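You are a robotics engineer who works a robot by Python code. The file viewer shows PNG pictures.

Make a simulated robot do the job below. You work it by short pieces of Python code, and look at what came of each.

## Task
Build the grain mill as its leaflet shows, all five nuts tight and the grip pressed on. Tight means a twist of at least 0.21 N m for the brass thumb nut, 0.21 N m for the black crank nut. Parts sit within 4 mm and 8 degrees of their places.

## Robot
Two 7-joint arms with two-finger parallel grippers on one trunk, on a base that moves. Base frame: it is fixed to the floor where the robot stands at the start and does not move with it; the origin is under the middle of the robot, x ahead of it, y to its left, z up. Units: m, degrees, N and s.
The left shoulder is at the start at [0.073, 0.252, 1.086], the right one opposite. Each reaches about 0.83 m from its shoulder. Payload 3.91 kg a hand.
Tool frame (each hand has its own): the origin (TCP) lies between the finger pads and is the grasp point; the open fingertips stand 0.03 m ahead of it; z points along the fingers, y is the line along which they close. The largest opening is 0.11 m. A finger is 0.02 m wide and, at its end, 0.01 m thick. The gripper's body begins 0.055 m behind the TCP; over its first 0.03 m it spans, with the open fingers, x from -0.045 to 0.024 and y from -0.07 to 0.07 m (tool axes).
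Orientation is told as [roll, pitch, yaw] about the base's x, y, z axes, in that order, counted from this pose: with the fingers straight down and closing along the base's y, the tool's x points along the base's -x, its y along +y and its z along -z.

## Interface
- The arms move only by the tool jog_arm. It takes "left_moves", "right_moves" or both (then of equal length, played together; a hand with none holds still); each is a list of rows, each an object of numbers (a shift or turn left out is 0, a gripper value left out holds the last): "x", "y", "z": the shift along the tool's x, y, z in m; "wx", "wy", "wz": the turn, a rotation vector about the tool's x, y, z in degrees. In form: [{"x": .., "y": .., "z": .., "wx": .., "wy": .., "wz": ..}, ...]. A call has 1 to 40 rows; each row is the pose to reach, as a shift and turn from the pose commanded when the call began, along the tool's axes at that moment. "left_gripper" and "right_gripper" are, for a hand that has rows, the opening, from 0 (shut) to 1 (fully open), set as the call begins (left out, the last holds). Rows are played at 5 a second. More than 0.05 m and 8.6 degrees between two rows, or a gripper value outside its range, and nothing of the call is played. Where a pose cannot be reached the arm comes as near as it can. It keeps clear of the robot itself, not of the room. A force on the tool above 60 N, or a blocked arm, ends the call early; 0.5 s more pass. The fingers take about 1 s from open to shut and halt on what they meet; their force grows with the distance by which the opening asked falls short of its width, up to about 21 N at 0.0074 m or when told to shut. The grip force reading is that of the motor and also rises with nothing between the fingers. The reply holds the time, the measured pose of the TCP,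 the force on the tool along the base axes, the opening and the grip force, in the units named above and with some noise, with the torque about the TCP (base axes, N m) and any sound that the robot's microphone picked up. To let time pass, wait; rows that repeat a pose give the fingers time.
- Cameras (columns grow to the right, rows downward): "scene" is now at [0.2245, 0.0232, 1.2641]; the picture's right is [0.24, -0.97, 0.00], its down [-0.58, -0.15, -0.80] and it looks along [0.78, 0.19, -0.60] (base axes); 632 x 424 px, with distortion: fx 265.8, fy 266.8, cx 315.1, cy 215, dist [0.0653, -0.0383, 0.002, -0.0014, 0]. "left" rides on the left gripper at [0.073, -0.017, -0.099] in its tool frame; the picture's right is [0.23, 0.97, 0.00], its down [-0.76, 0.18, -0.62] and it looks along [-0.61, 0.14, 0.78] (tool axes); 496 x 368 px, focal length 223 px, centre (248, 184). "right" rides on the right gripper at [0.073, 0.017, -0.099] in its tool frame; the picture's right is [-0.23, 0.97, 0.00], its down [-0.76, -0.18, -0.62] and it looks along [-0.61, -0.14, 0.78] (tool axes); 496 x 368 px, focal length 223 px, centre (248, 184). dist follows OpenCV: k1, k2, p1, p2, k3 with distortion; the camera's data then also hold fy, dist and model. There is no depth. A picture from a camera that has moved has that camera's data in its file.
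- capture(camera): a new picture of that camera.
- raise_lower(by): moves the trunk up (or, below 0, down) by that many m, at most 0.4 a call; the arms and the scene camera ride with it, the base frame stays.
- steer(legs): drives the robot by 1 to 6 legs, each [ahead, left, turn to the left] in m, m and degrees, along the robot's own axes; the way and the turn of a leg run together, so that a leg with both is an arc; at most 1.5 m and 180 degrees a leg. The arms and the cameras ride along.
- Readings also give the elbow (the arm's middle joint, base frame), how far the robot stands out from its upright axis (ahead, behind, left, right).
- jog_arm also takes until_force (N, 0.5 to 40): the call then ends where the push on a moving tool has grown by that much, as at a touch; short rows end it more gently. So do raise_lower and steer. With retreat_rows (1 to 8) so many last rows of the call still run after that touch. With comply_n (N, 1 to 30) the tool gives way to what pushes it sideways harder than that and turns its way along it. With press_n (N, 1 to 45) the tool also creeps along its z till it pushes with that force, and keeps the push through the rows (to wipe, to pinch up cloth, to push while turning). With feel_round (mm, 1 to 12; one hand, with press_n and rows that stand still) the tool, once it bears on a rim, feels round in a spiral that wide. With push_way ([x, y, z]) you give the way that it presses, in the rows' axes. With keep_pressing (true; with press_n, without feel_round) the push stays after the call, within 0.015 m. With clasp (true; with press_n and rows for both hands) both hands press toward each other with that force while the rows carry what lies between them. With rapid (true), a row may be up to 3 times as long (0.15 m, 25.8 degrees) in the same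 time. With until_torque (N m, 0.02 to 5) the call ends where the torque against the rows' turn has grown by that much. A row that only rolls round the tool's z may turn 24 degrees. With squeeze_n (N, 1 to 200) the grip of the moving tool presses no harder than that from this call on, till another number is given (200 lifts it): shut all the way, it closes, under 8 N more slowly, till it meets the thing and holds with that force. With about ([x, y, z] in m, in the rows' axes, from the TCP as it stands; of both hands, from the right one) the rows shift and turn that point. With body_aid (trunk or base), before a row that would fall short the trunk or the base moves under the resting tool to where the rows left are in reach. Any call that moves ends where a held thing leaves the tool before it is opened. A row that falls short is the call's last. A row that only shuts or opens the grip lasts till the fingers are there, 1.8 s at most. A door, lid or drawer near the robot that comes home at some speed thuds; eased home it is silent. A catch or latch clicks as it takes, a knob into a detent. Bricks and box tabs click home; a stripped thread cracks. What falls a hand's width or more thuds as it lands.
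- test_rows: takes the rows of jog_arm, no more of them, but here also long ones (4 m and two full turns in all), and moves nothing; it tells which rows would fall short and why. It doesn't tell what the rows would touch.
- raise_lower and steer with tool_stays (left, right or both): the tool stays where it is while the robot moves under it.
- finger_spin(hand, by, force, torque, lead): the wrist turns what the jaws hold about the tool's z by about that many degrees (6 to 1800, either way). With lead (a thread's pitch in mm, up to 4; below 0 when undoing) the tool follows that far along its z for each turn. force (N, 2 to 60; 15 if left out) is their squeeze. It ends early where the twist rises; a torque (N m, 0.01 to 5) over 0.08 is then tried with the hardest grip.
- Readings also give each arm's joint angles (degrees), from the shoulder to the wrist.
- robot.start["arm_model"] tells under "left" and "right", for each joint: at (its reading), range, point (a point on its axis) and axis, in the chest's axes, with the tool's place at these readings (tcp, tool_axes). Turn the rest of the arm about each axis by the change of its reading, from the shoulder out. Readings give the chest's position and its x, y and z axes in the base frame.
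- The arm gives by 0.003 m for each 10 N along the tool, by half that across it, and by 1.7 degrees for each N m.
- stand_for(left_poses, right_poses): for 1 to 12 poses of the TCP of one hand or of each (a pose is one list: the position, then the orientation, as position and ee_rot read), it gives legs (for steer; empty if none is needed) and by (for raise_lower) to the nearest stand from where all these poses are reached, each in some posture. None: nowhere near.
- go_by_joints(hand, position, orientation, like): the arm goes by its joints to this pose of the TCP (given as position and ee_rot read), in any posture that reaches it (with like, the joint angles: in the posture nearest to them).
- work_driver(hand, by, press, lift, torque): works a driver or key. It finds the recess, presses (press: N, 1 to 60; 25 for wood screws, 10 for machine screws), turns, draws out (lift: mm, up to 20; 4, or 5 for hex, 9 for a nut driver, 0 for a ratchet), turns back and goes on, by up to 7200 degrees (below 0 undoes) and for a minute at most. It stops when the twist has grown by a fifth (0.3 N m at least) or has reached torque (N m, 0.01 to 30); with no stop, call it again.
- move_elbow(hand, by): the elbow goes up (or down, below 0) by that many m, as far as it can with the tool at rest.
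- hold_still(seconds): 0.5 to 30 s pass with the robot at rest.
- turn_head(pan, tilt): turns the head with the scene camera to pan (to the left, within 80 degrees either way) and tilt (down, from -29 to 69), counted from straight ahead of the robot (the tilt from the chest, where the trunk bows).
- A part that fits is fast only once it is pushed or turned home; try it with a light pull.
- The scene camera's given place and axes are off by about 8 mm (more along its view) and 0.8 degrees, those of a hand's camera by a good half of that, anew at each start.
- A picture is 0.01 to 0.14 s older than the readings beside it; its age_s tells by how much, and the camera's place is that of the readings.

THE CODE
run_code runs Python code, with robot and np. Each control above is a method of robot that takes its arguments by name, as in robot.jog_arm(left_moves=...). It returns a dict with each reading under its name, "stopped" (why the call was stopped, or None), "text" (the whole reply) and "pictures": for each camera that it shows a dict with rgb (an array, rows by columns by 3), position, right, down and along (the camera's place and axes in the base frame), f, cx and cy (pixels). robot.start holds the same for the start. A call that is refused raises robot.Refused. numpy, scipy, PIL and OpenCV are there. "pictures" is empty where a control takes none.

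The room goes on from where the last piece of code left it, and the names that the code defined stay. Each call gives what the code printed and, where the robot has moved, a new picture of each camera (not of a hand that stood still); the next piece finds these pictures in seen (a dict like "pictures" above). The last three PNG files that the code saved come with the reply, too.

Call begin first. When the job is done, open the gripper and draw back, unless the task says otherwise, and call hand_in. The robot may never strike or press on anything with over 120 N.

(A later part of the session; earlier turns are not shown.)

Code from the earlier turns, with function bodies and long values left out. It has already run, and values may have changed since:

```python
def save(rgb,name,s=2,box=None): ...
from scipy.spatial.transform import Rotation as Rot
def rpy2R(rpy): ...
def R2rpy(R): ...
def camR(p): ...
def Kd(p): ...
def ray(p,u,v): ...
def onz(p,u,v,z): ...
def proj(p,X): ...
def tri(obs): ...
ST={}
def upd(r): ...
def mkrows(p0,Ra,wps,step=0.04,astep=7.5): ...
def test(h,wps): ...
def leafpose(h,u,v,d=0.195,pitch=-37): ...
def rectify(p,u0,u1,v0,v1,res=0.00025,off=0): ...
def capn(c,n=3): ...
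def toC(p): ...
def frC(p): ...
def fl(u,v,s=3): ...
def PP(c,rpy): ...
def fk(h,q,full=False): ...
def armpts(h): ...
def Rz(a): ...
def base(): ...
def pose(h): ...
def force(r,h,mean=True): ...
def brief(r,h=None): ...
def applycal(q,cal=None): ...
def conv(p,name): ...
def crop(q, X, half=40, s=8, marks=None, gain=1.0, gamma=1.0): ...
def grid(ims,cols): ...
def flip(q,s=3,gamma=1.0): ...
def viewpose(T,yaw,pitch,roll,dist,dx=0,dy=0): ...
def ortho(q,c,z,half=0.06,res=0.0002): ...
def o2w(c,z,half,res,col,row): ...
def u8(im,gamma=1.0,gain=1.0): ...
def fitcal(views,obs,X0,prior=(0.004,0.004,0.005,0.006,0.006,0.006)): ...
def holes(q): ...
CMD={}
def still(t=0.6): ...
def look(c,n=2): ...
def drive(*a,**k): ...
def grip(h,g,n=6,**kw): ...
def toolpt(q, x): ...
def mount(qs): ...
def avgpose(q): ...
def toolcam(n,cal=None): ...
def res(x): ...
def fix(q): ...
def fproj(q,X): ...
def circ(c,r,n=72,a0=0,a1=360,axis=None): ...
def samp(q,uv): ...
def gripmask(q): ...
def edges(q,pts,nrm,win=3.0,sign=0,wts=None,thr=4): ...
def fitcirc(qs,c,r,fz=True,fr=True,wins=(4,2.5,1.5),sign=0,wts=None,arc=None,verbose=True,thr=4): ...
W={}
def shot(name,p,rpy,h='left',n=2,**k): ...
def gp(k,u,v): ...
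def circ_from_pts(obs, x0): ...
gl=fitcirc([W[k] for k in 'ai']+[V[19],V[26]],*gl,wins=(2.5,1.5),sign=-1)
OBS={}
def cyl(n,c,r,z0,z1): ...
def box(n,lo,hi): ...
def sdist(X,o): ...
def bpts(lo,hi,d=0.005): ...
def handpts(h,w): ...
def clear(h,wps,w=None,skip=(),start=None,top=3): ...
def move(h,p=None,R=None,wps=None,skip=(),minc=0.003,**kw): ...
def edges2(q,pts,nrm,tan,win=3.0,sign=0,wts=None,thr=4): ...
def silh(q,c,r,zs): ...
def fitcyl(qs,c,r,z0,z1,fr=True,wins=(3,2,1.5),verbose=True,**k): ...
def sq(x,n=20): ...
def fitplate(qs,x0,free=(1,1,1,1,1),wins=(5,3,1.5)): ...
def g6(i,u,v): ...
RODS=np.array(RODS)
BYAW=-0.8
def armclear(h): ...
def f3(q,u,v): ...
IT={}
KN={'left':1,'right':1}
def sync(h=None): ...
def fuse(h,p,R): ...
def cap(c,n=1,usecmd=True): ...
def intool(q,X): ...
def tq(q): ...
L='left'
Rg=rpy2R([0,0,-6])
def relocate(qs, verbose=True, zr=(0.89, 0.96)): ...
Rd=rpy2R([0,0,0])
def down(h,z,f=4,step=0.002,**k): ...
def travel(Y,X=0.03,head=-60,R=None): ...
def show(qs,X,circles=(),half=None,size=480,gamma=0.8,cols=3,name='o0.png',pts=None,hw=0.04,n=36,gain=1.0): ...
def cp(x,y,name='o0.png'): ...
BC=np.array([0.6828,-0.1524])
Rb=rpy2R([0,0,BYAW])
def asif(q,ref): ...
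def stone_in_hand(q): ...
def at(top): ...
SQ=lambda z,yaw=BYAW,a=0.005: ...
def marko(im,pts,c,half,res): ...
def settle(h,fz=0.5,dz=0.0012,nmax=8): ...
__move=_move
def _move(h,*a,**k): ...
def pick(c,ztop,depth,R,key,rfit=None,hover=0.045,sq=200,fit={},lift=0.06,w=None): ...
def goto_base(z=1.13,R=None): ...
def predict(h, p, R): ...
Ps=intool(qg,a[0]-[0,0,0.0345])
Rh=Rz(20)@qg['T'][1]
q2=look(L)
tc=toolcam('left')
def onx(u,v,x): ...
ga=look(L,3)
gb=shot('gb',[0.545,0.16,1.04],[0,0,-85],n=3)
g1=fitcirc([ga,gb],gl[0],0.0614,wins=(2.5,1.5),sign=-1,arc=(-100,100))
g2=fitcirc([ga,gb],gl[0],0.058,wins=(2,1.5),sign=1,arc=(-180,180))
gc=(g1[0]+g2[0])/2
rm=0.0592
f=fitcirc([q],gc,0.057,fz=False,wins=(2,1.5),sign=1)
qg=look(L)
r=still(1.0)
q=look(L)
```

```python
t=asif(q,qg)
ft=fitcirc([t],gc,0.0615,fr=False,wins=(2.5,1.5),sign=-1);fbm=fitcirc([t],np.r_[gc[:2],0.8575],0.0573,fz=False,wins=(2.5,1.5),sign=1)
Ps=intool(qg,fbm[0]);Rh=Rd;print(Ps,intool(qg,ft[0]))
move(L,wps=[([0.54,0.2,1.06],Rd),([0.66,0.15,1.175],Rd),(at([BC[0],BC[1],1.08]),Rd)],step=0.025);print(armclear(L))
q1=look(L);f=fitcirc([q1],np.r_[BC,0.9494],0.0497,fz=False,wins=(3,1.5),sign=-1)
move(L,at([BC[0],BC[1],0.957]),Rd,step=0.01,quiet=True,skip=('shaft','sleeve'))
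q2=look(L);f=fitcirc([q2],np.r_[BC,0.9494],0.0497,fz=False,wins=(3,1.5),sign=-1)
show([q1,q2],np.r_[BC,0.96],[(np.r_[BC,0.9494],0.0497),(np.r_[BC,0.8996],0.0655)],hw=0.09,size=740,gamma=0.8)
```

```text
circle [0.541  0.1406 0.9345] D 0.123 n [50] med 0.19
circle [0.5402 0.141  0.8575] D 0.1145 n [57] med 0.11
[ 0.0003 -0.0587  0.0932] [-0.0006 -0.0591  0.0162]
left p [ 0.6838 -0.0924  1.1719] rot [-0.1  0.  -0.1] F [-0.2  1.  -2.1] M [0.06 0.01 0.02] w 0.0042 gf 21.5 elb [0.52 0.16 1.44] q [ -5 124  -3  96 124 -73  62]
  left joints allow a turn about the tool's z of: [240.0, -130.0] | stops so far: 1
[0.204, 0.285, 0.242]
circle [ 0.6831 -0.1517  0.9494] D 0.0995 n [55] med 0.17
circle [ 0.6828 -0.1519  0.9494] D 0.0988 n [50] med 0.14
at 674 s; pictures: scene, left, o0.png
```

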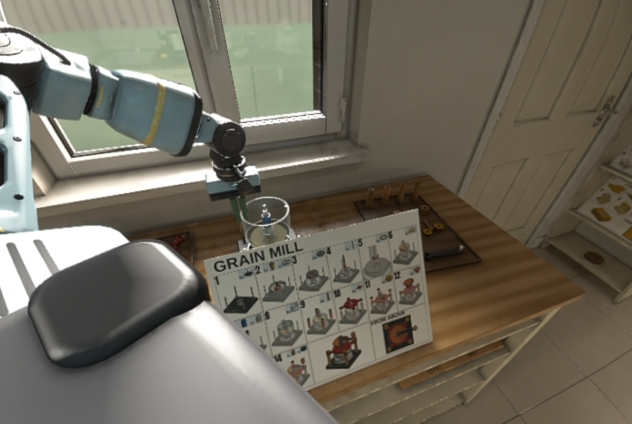

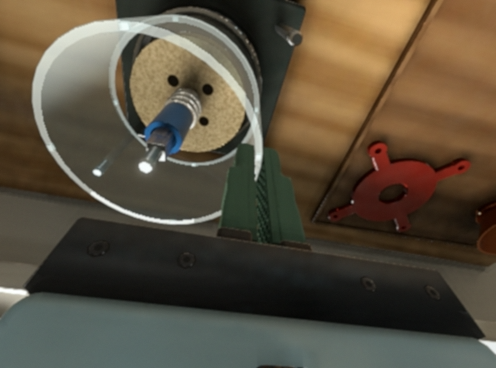

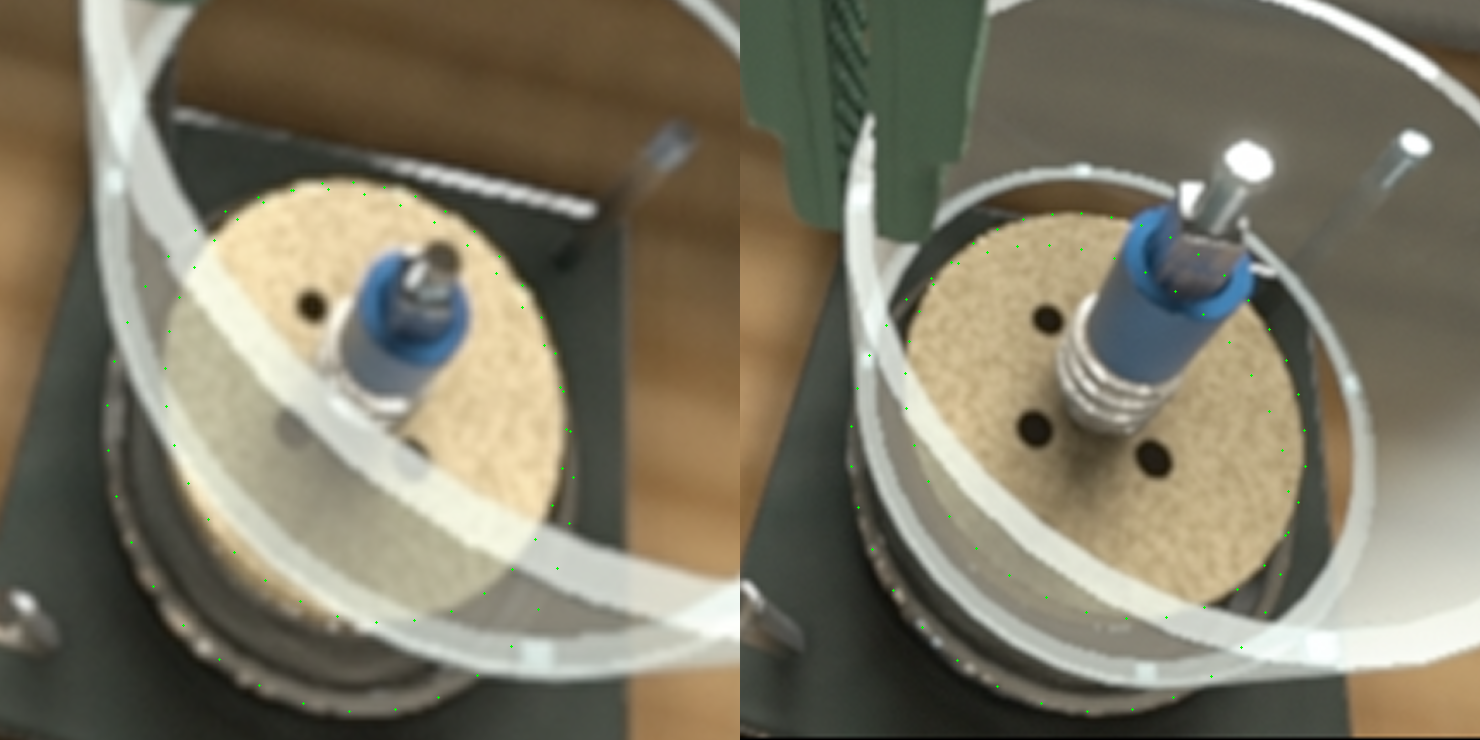

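```python
Rh=Rot.from_euler('x',-0.8,degrees=True).as_matrix()@Rd
print(at([BC[0],BC[1],0.9])-np.array([BC[0],BC[1],0.9]),Rh@[0,-0.053,-0.06])
move(L,at([BC[0],BC[1]+0.0002,0.915]),Rh,step=0.008,quiet=True,skip='all')
r=down(L,0.9825,3,step=0.0015)
print('bottom',pose(L)[0]+Rh@Ps)
q2=look(L);save(flip(q2,2.5,0.8),'o0.png',1)
```

```text
[0.0003 0.06   0.0923] [ 0.     -0.0522  0.0607]
left p [ 0.6841 -0.0925  0.9822] rot [-0.8 -0.1 -0.2] F [-0.6  0.4 -2. ] M [ 0.07  0.01 -0.01] w 0.0042 gf 20.9 elb [0.56 0.12 1.36] q [-32 118   1  96 113 -48  67]
  left joints allow a turn about the tool's z of: [240.0, -130.0] | stops so far: 1
bottom [ 0.6838 -0.1525  0.8899]
at 680 s; pictures: scene, left, o0.png
```

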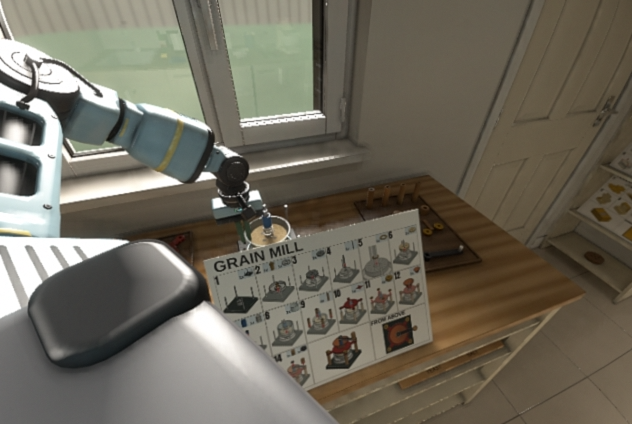

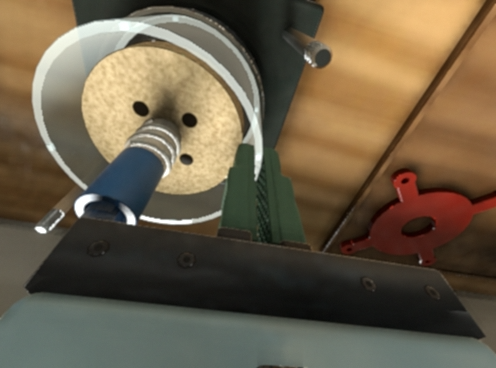

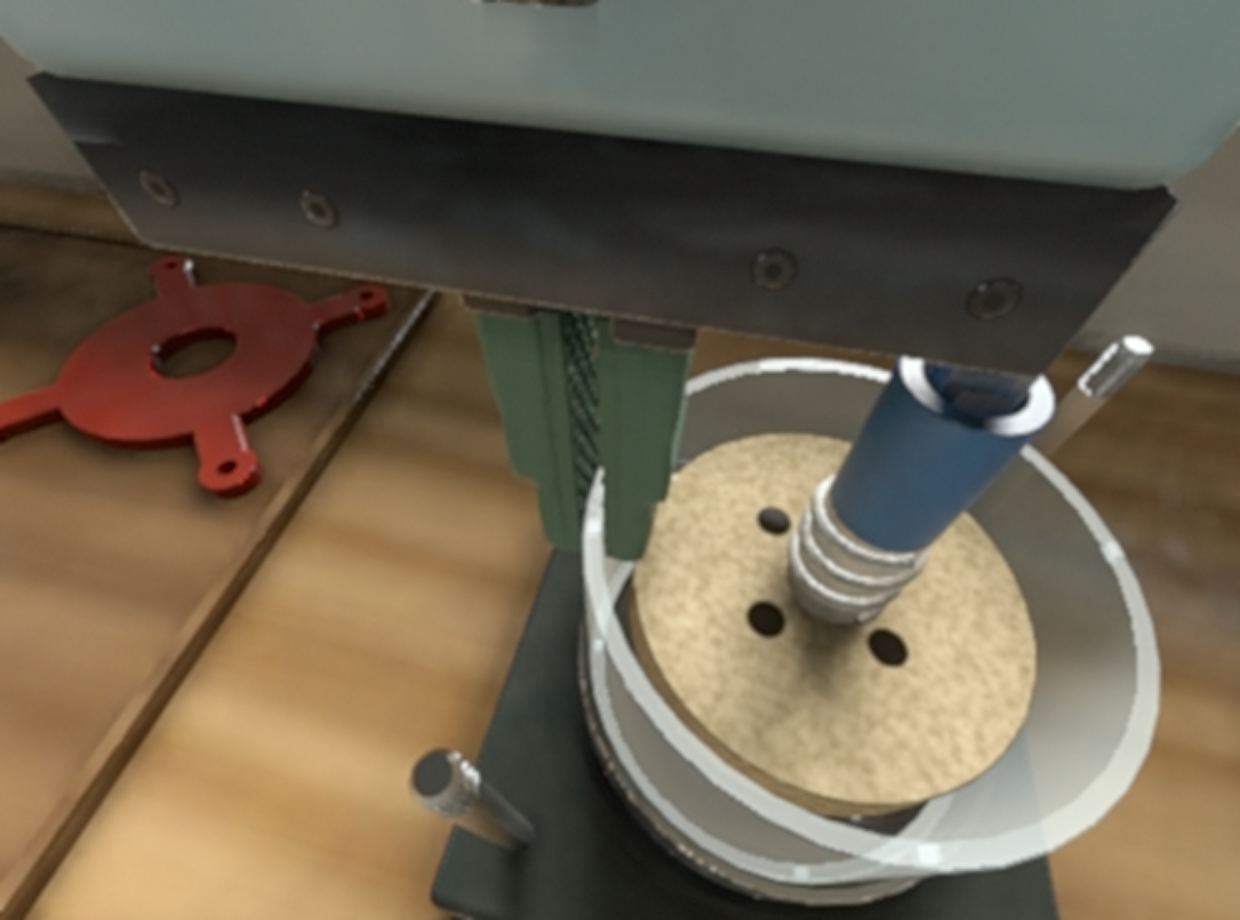

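```python
r=down(L,0.972,2.5,step=0.001)
print('bottom',pose(L)[0]+Rh@Ps)
move(L,CMD[L][0]+[0,0,0.001],skip='all',quiet=True)
r=grip(L,0.09,n=5);brief(r,L)
move(L,CMD[L][0]+[0,0.0,0.03],skip='all',quiet=True,step=0.01)
move(L,CMD[L][0]+[0,0.0,0.09],Rd,skip='all',quiet=True,step=0.02)
cyl('glass',BC,0.062,0.87,0.958)
q1=shot('gb',[BC[0]-0.02,BC[1]+0.03,1.11],[0,0,0],n=2);q2=shot('gb',[BC[0],BC[1]+0.08,1.04],[0,-10,-90],n=2)
g1=fitcirc([q1,q2],np.r_[BC,0.956],0.0614,wins=(3,1.5),sign=-1,arc=(-100,100))
show([q1,q2],np.r_[BC,0.93],[g1,(np.r_[BC,0.8996],0.0655)],hw=0.09,size=740,gamma=0.8)
```

```text
left p [ 0.6829 -0.093   0.9787] rot [-0.9 -0.1 -0.2] F [ 0.5 -0.  -2.2] M [ 0.03 -0.03 -0.02] w 0.0042 gf 20.7 elb [0.56 0.12 1.36] q [-33 118   1  96 113 -48  67]
STOPPED: stopped in row 8 (left hand): the force on the tool changed by as much as was asked; the commanded pose now lies on the row's line, as far along as the tool got
  left joints allow a turn about the tool's z of: [240.0, -140.0] | stops so far: 1 | stopped in row 8 (left hand): the force on the tool changed by as much as was asked; the commanded pose now lies on the row's line, as far along as the tool got
contact at TCP z 0.981 F [ 0.1  0.2 -1.1]
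bottom [ 0.6833 -0.1524  0.8884]
resync
left p [ 0.6829 -0.0922  0.9784] rot [-0.8 -0.1 -0.2] F [ 0.  -0.2 -0.4] M [-0.03  0.03 -0.03] w 0.0104 gf 0.1 elb [0.57 0.12 1.36] q [-33 118   1  96 113 -48  67]
  left joints allow a turn about the tool's z of: [240.0, -140.0] | stops so far: 1
circle [ 0.6843 -0.153   0.9563] D 0.1244 n [48, 29] med 0.14
at 695 s; pictures: scene, left, o0.png
```

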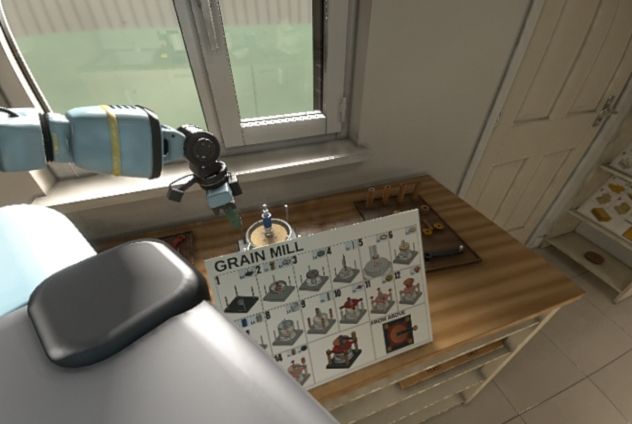

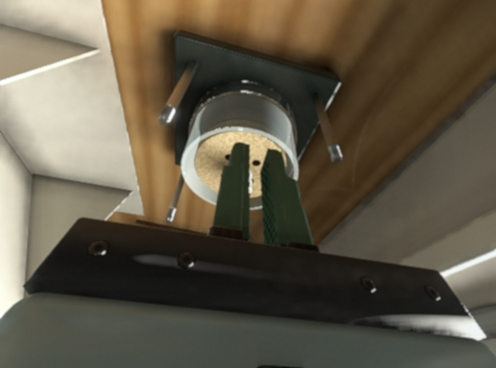

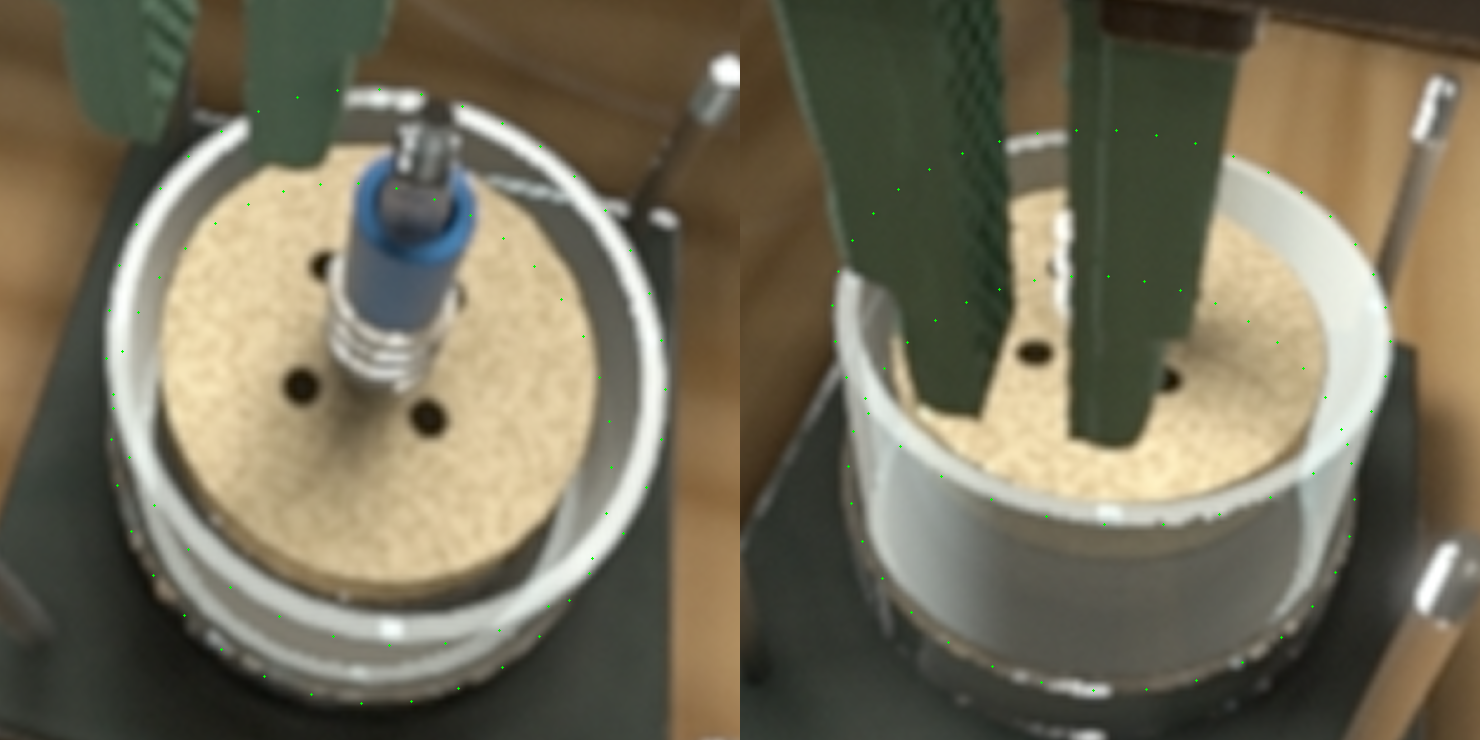

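```python
ZD={'left':False,'right':False}
def down(h,z,f=4,step=0.002,**k):
    p,R=CMD[h];p=p.copy();n0=KN[h];xy=p[:2].copy()
    r=move(h,np.r_[xy,z],R,step=max(step,abs(p[2]-z)/38),until_force=f,skip='all',quiet=True,**k)
    if r['stopped']:
        z1=pose(h)[0][2];r2=still(0.5);zz=min(z1,pose(h)[0][2])-0.0007;CMD[h]=(np.r_[xy,zz],R);KN[h]=min(n0,4);ZD[h]=True
        print('contact at TCP z',round(z1,4),round(pose(h)[0][2],4),'F',force(r2,h).round(1))
    return r
def _move(h,*a,**k):
    p0=CMD[h][0].copy()
    r=__move(h,*a,**k)
    if not r.get('stopped') and np.linalg.norm(force(r,h))<5:
        if ZD[h] and np.linalg.norm(CMD[h][0]-p0)>0.008:
            CMD[h]=(np.r_[CMD[h][0][:2],pose(h)[0][2]],CMD[h][1]);ZD[h]=False
        if np.linalg.norm(pose(h)[0]-CMD[h][0])>0.0035 and not ZD[h]:
            r2=still(0.6)
            if np.linalg.norm(pose(h)[0]-CMD[h][0])>0.0035: print('resync');sync(h)
    return r
_brief=brief
def brief(r,h=None):
    t=dict(r);t['text']='\n'.join(l for l in r.get('text','').split('\n') if not l.startswith(('stops so far','stopped in row','left joints allow','right joints allow')))
    if t.get('stopped'): t['stopped']=t['stopped'].split(';')[0]
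    _brief(t,h)
grip(L,0.36,n=3)
move(L,[BC[0],BC[1]+0.08,1.12],Rd,quiet=True)
travel(-0.74,X=0.03,R=Rd)
shot('w0',[0.75,-0.69,1.0],[0,0,-6],n=2);print(armclear(L),ST['left_joint angles'])
shot('w1',[0.755,-0.57,1.0],[0,0,-6],n=2);print(armclear(L),ST['left_joint angles'])
shot('w2',[0.78,-0.60,1.01],[0,0,-60],n=2);print(armclear(L),ST['left_joint angles'])
TB={}
for k in('t1','t2','t3','t4'): TB[k]=fitcirc([W['w0'],W['w1'],W['w2']],IT[k],0.0045,wins=(2,1.5),sign=1)
show([W['w0'],W['w1'],W['w2']],TB['t3'][0]-[0,0,0.035],[TB['t3'],(TB['t3'][0],0.01),(np.r_[TB['t3'][0][:2],0.8575],0.01)],hw=0.05,size=490,gamma=0.6,n=16)
```

```text
base [  0.0309  -0.736  -60.    ] stopped None [0.415, 0.28, 0.595, 0.599] [0.1791, -0.6977, 1.2622]
['stops so far: 1']
[0.142, 0.149, 0.16] [-9.1, 105.0, -14.4, 85.9, 108.9, -61.7, 45.5]
[0.161, 0.173, 0.164] [13.0, 112.1, -51.4, 85.2, 122.8, -52.3, 25.6]
[0.133, 0.138, 0.147] [18.9, 105.0, -43.4, 79.0, 112.7, -63.3, -23.7]
circle [ 0.7994 -0.5389  0.9394] D 0.0085 n [60, 39, 60] med 0.32
circle [ 0.7932 -0.5984  0.9392] D 0.0082 n [60, 0, 59] med 0.13
circle [ 0.7866 -0.6583  0.9386] D 0.0084 n [28, 60, 0] med 0.14
circle [ 0.7801 -0.718   0.9388] D 0.0085 n [0, 60, 28] med 0.16
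at 713 s; pictures: scene, right, left, o0.png
```

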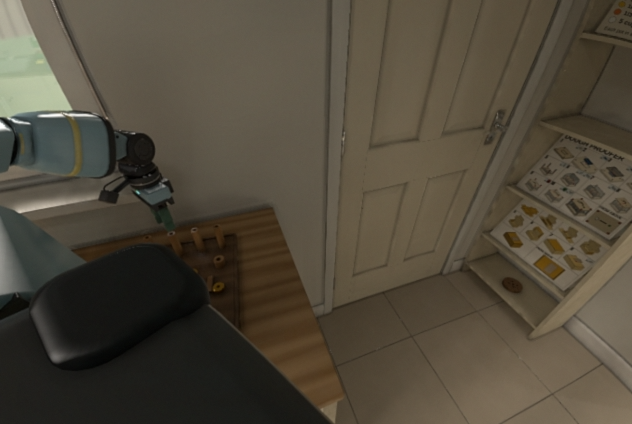

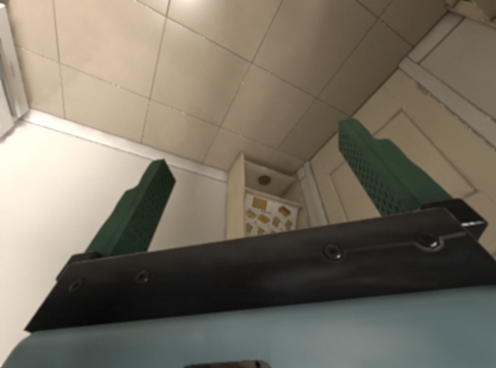

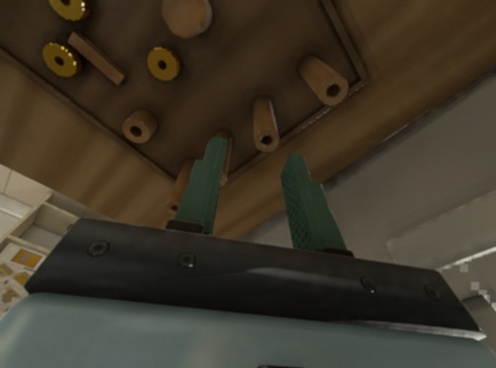

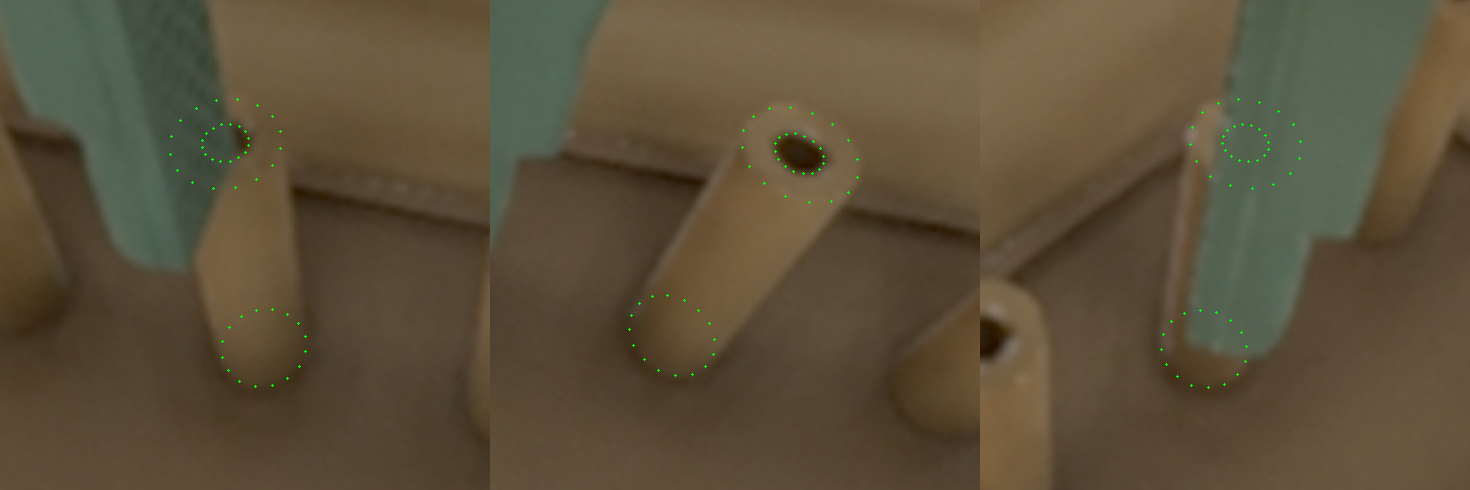

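```python
def picktube(k):
    qg,q,zt=pick(TB[k][0],0.9392,0.016,Rg,k,0.0042,fit=dict(sign=1),sq=14,hover=0.035,lift=0.10)
    t=tq(q);a=fitcirc([t],[0,0,zt],0.0042,fz=False,wins=(3,1.5),sign=1)
    show([tq(qg),t],[0,0,zt-0.035],[a,(a[0]-[0,0,0.0817],0.01)],hw=0.04,size=500,gamma=0.6,n=16,name='o1.png')
    return a[0]
ta=picktube('t1')
```

```text
circle [ 0.7998 -0.5386  0.9392] D 0.0085 n [60] med 0.19
hover offset mm [0.44 0.3 ]
clear [('t2', 0.0113), ('sill', 0.0478), ('counter', 0.0642)]
left p [ 0.8002 -0.5379  0.9542] rot [-0.1 -0.1 -5.9] F [0.  0.1 0.2] M [ 0.    0.   -0.03] w 0.0194 gf 12.5 elb [ 0.55 -0.46  1.3 ] q [ 16 101 -51  68 120 -57  17]
w 0.0194 [ 0.2  0.3 -0.1] [0.158, 0.17, 0.177]
circle [ 0.0001  0.0001 -0.0141] D 0.0087 n [48] med 0.14
at 724 s; pictures: scene, left, o1.png
```

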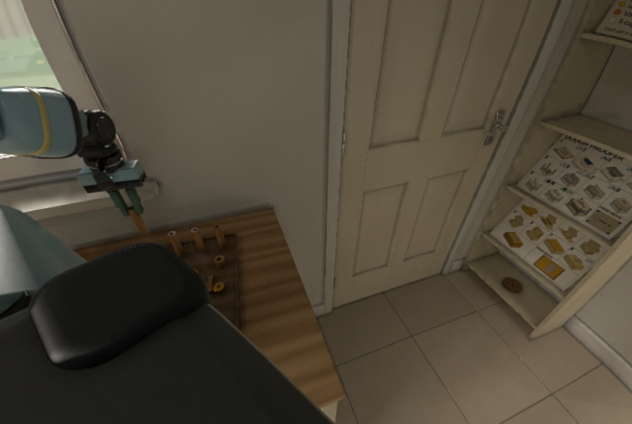

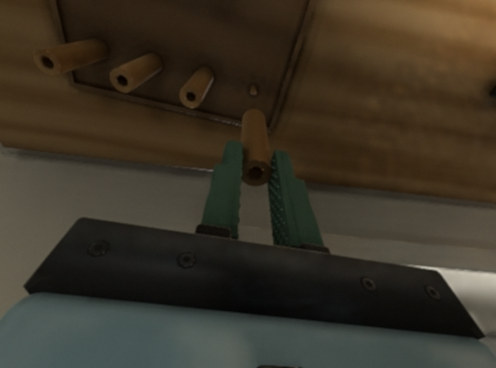

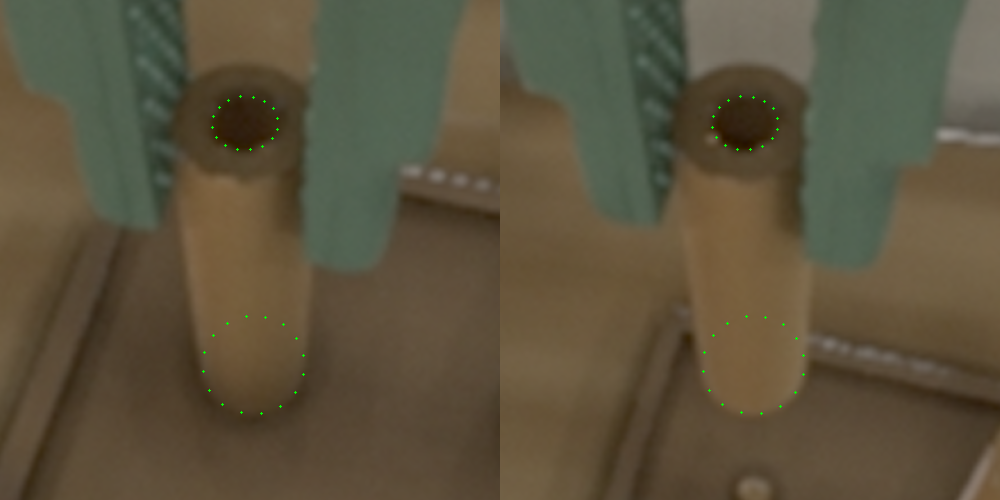

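```python
RI=np.array([BC+(Rz(BYAW)@[0.068*a,0.068*b,0])[:2] for a,b in((-1,1),(-1,-1),(1,-1),(1,1))]);print((RODS-RI)*1000)
RT=(RODS+RI)/2
def hovertube(i,ta):
    travel(-0.05,R=Rb)
    c=RT[i]-ta[:2];zb=ta[2]-0.0817
    move(L,wps=[([0.68,-0.05,1.2],Rb),([c[0],c[1],1.17],Rb)],quiet=True)
    move(L,[c[0],c[1],0.984-zb+0.02],Rb,quiet=True);q0=look(L)
    move(L,[c[0],c[1],0.984-zb+0.005],Rb,quiet=True,step=0.01);q=look(L)
    for qq in(q0,q): fitcyl([qq],RT[i],0.0038,0.90,0.96,fr=False)
    print(RT[i],armclear(L),ST['left_joint angles'])
    show([q0,q],np.r_[RT[i],0.984],[(np.r_[RT[i],0.9835],0.003),(np.r_[RT[i],0.968],0.004),(np.r_[RT[i],0.94],0.004)],hw=0.03,size=600,gamma=0.6,n=8)
    return zb
def droptube(i,zb):
    r=down(L,0.984-zb-0.015,3,step=0.0012)
    if r['stopped']: return False
    r=down(L,0.874-zb-0.005,5,step=0.003)
    print('bottom at',round(pose(L)[0][2]+zb,4));return abs(pose(L)[0][2]+zb-0.874)<0.004
zb=hovertube(2,ta)
ok=droptube(2,zb);print(ok)
```

```text
[[ 0.6099  0.0356]
 [ 0.5318 -0.2973]
 [ 0.0662 -0.1637]
 [ 0.0259 -0.0609]]
base [  0.0347  -0.0528 -60.    ] stopped None [0.416, 0.28, 0.682, 0.599] [0.0291, -0.0313, 1.2639]
['stops so far: 1']
cyl [ 0.7483 -0.2222] D 0.0076 n [26] med 0.12
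cyl [ 0.7426 -0.2236] D 0.0076 n [29] med 0.25
[ 0.7499 -0.2214] [0.152, 0.186, 0.195] [-49.6, 133.9, 22.9, 62.7, 131.7, -68.2, 53.7]
left p [ 0.75   -0.2224  0.9723] rot [-0.  -0.4 -0.7] F [-0.4 -0.2 -0.4] M [-0.01 -0.03  0.01] w 0.0194 gf 12.6 elb [ 0.57 -0.02  1.31] q [-65 134  26  59 132 -57  53]
STOPPED: stopped in row 34 (left hand): the force on the tool changed by as much as was asked
contact at TCP z 0.9723 0.9724 F [0.6 0.3 0.1]
bottom at 0.8766
True
at 749 s; pictures: scene, right, left, o0.png
```

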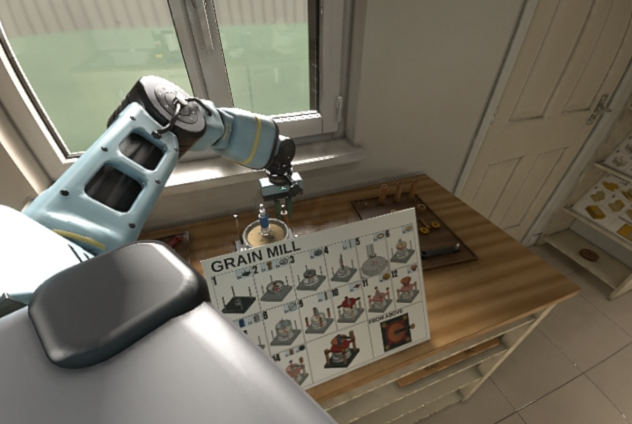

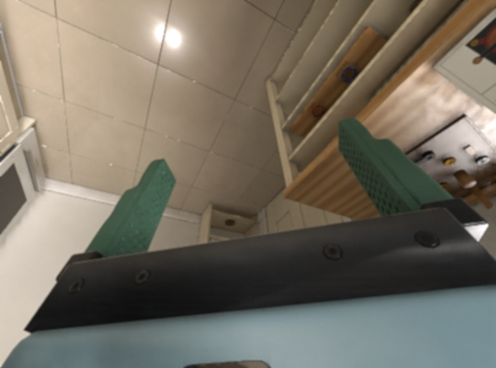

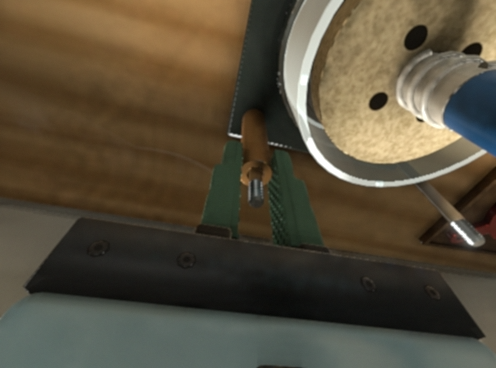

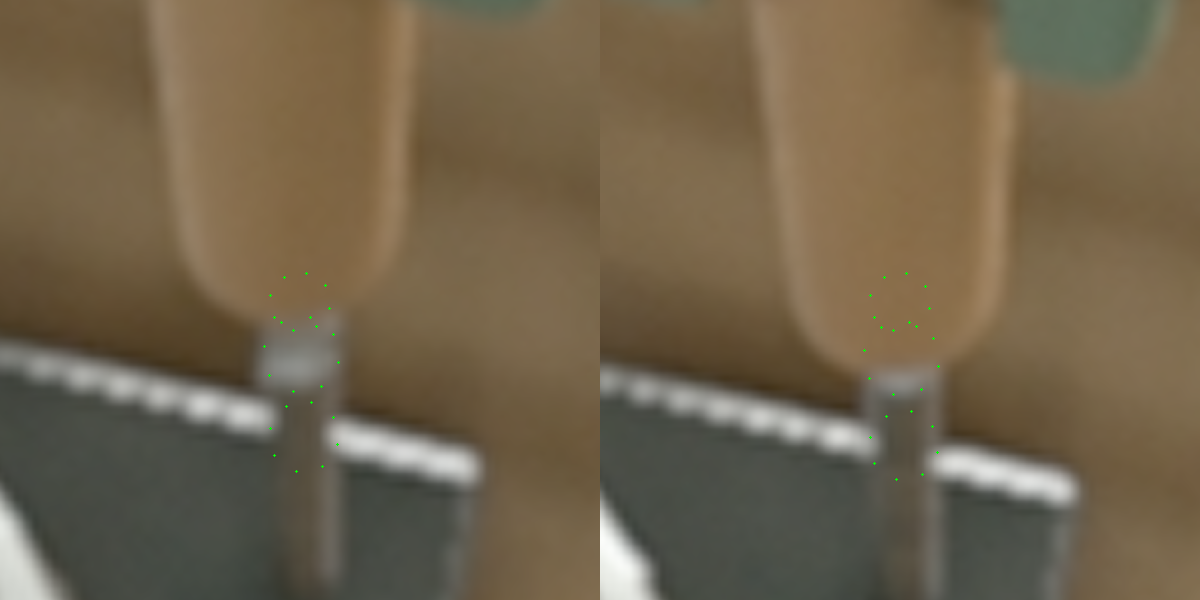

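```python
def leavetube(i):
    grip(L,0.29,n=3)
    p=CMD[L][0];move(L,[p[0],p[1],1.03],skip='all',quiet=True,step=0.015)
    cyl('tube%d'%i,RT[i],0.0102,0.87,0.958)
    move(L,[p[0],p[1],1.12],quiet=True,grip=0.36)
leavetube(2)
travel(-0.74,X=0.03,R=Rg)
ta=picktube('t2')
zb=hovertube(3,ta)
ok=droptube(3,zb);print(ok)
```

```text
base [  0.0309  -0.745  -60.4   ] stopped None [0.475, 0.28, 0.583, 0.599] [0.1786, -0.7095, 1.2594]
['stops so far: 1']
circle [ 0.7936 -0.5987  0.9392] D 0.0085 n [60] med 0.11
hover offset mm [ 0.33 -0.34]
clear [('t3', 0.0109), ('sill', 0.0538), ('counter', 0.0642)]
left p [ 0.7932 -0.5983  0.9532] rot [-0.2  0.  -6.1] F [-0.1  0.   0.1] M [ 0.04 -0.02  0.02] w 0.0194 gf 12.5 elb [ 0.55 -0.47  1.28] q [ 19  96 -45  71 109 -62  27]
w 0.0194 [ 0.1  0.5 -0.6] [0.141, 0.144, 0.156]
circle [-0.0001  0.0001 -0.0141] D 0.009 n [49] med 0.11
base [  0.0238  -0.0486 -60.2   ] stopped None [0.415, 0.28, 0.661, 0.599] [0.0233, -0.0323, 1.2608]
['stops so far: 1']
cyl [ 0.7428 -0.0875] D 0.0076 n [35] med 0.15
cyl [ 0.7557 -0.0831] D 0.0076 n [5] med 0.13
[ 0.7518 -0.0854] [0.178, 0.225, 0.205] [-23.5, 119.6, 1.7, 79.2, 123.9, -66.0, 49.6]
left p [ 0.7502 -0.0876  1.0786] rot [ 0.1 -0.2 -0.8] F [-0.5  0.   0. ] M [ 0.01 -0.    0.06] w 0.0194 gf 12.7 elb [0.55 0.12 1.38] q [-24 120   2  79 124 -65  50]
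STOPPED: stopped in row 8 (left hand): the force on the tool changed by as much as was asked
contact at TCP z 1.0786 1.0787 F [ 0.   0.1 -0.1]
False
at 788 s; pictures: scene, right, left, o1.png, o0.png
```

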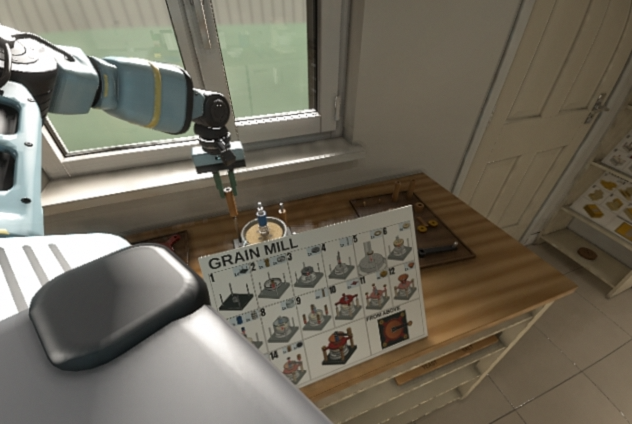

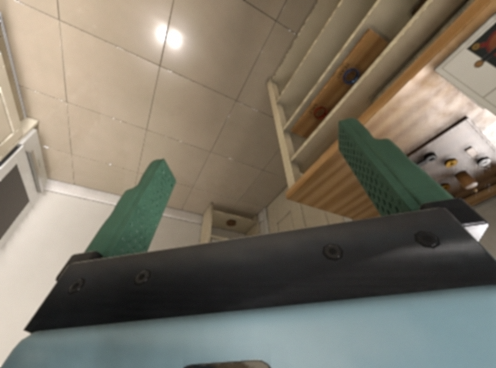

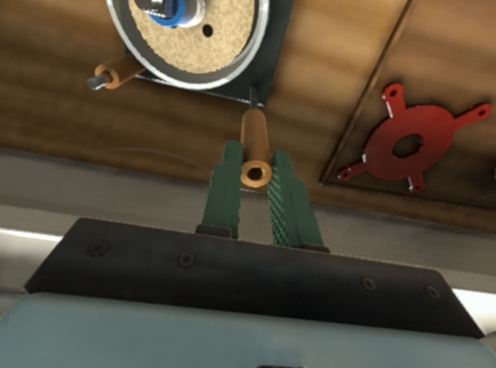

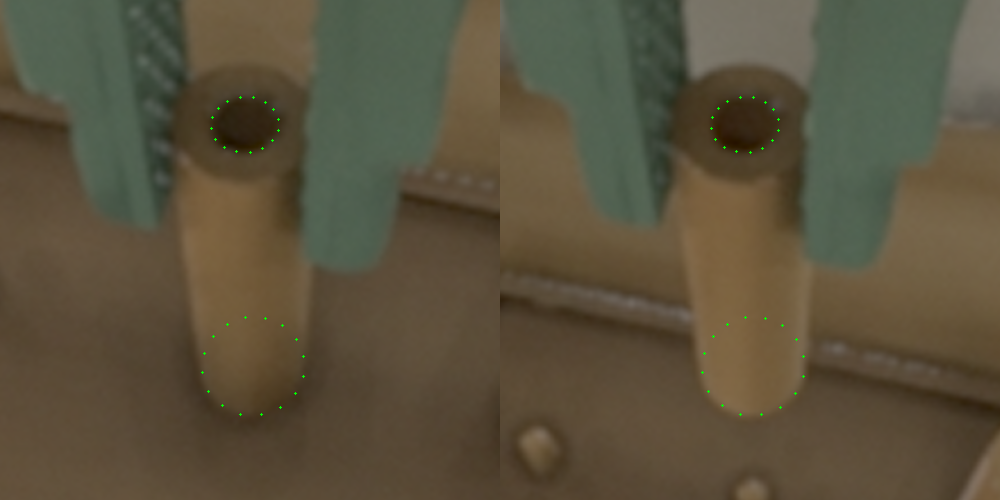

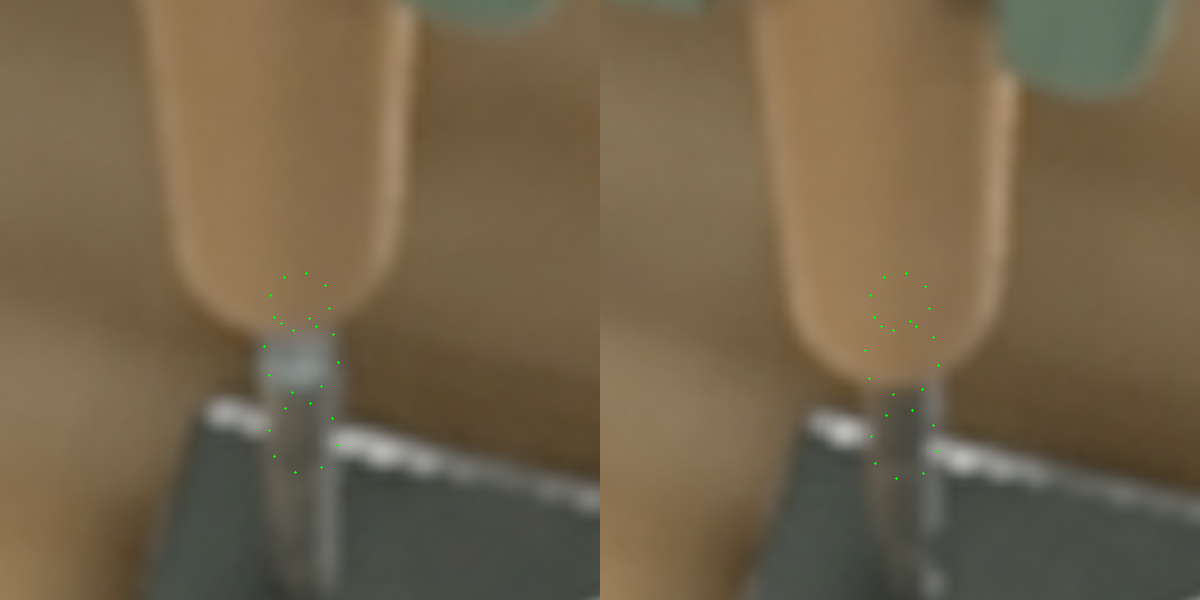

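```python
print(CMD[L][0],RT[3]-ta[:2])
def aim(c,z,R=None,n=2):
    R=CMD[L][1] if R is None else R
    for k in range(n):
        move(L,[c[0],c[1],z],R,quiet=True,skip='all');q=look(L)
        e=CMD[L][0][:2]-np.array(c[:2]);print('aim: cmd err',(e*1000).round(2),'picture pose err',((q['T'][0][:2]-c[:2])*1000).round(2))
        if np.linalg.norm(e)<0.0003: break
    if np.linalg.norm(e)>=0.0003: move(L,[c[0],c[1],z],R,quiet=True,skip='all')
    return q
move(L,CMD[L][0]+[0,0,0.02],skip='all',quiet=True)
q=aim(RT[3]-ta[:2],0.984-zb+0.005,Rb)
i=3;show([q],np.r_[RT[i],0.984],[(np.r_[RT[i],0.9835],0.003),(np.r_[RT[i],0.968],0.004),(np.r_[RT[i],0.94],0.004)],hw=0.03,size=600,gamma=0.6,n=8)
ok=droptube(3,zb);print(ok)
```

```text
[ 0.7517 -0.0854  1.0779] [ 0.7519 -0.0854]
aim: cmd err [-0.09 -0.21] picture pose err [-0.28 -0.44]
left p [ 0.752  -0.0854  0.9703] rot [ 0.1 -0.1 -0.8] F [ 0.7 -0.2 -0.6] M [0.   0.01 0.02] w 0.0194 gf 12.3 elb [0.57 0.09 1.34] q [-45 118   9  76 124 -52  49]
STOPPED: stopped in row 34 (left hand): the force on the tool changed by as much as was asked
contact at TCP z 0.9703 0.9703 F [0.7 0.1 0. ]
bottom at 0.8745
True
at 802 s; pictures: scene, left, o0.png
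```

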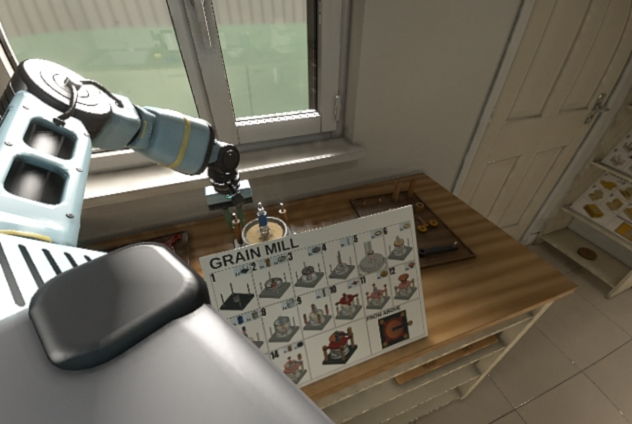

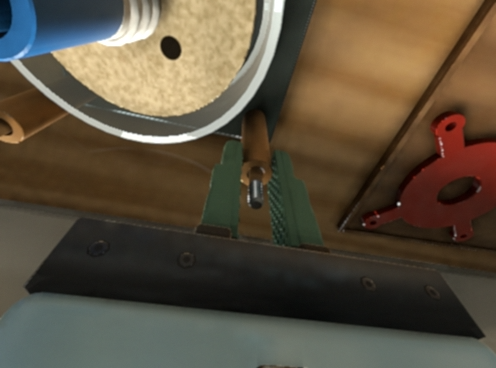

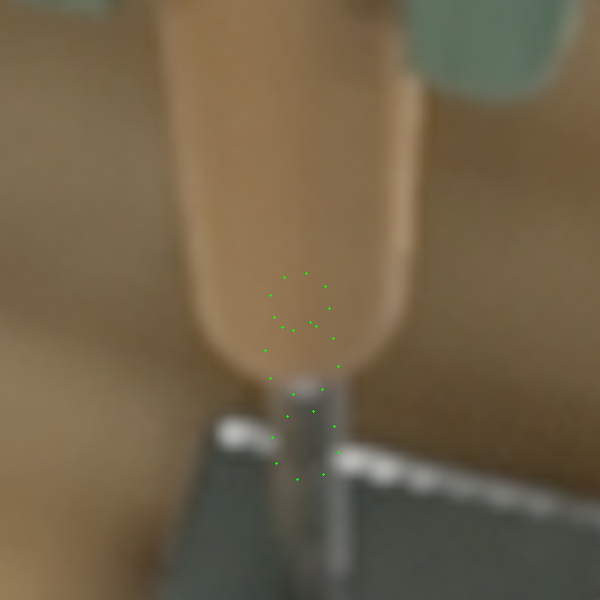

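```python
def fittube(i,ta):
    zb=hovertube(i,ta);c=RT[i]-ta[:2]
    for k,d in enumerate(([0,0],[0.0007,0],[-0.0007,0],[0,0.0007],[0,-0.0007])):
        aim(c+d,0.984-zb+0.005,Rb,n=1)
        r=down(L,0.984-zb-0.015,3,step=0.0012)
        if not r['stopped']: break
        move(L,CMD[L][0]+[0,0,0.015],skip='all',quiet=True)
    else: return False
    print('predicted',predict(L,np.r_[c,0.97],Rb))
    r=down(L,0.874-zb-0.005,5,step=0.003)
    print('bottom at',round(pose(L)[0][2]+zb,4),armclear(L));return abs(pose(L)[0][2]+zb-0.874)<0.004
leavetube(3)
travel(-0.74,X=0.03,R=Rg)
ta=picktube('t3')
ok=fittube(1,ta);print(ok)
```

```text
base [  0.0334  -0.7325 -60.3   ] stopped None [0.414, 0.28, 0.602, 0.598] [0.1796, -0.6989, 1.2604]
['stops so far: 1']
circle [ 0.7859 -0.6582  0.9392] D 0.0087 n [60] med 0.09
hover offset mm [-0.66  0.04]
clear [('t4', 0.01), ('sill', 0.0607), ('holder', 0.0631)]
left p [ 0.7873 -0.6567  0.9521] rot [ 0.2 -0.4 -5.9] F [ 0.  -0.1 -0.2] M [-0.05 -0.04  0.03] w 0.0191 gf 12.1 elb [ 0.56 -0.49  1.27] q [-26  97   4  74 105 -63  37]
w 0.0191 [-0.2 -0.2 -0. ] [0.144, 0.151, 0.163]
circle [ 0.0002  0.0003 -0.0137] D 0.009 n [55] med 0.14
base [  0.0268  -0.0522 -60.5   ] stopped None [0.414, 0.28, 0.627, 0.599] [0.0276, -0.0351, 1.2595]
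['stops so far: 1']
cyl [ 0.6074 -0.2215] D 0.0076 n [34] med 0.14
cyl [ 0.6054 -0.2222] D 0.0076 n [40] med 0.18
[ 0.6141 -0.2196] [0.18, 0.234, 0.139] [-31.2, 133.1, 14.8, 97.7, 123.5, -58.4, 78.0]
aim: cmd err [0.07 0.03] picture pose err [ 0.1  -0.02]
predicted ([0.15, 0.184, 0.074], array([-48., 134.,  15.,  95., 119., -44.,  81.]), array([ 0.55, -0.  ,  1.37]))
left p [ 0.614  -0.2204  0.97  ] rot [ 0.  -0.3 -0.7] F [-0.2 -1.   0.5] M [-0.    0.04  0.  ] w 0.0191 gf 12.0 elb [ 0.55 -0.    1.37] q [-47 135  15  96 119 -44  81]
STOPPED: stopped in row 34 (left hand): the force on the tool changed by as much as was asked
contact at TCP z 0.97 0.97 F [-0.4  0.  -0.1]
bottom at 0.8746 [0.149, 0.184, 0.073]
True
at 850 s; pictures: scene, right, left, o1.png, o0.png
```

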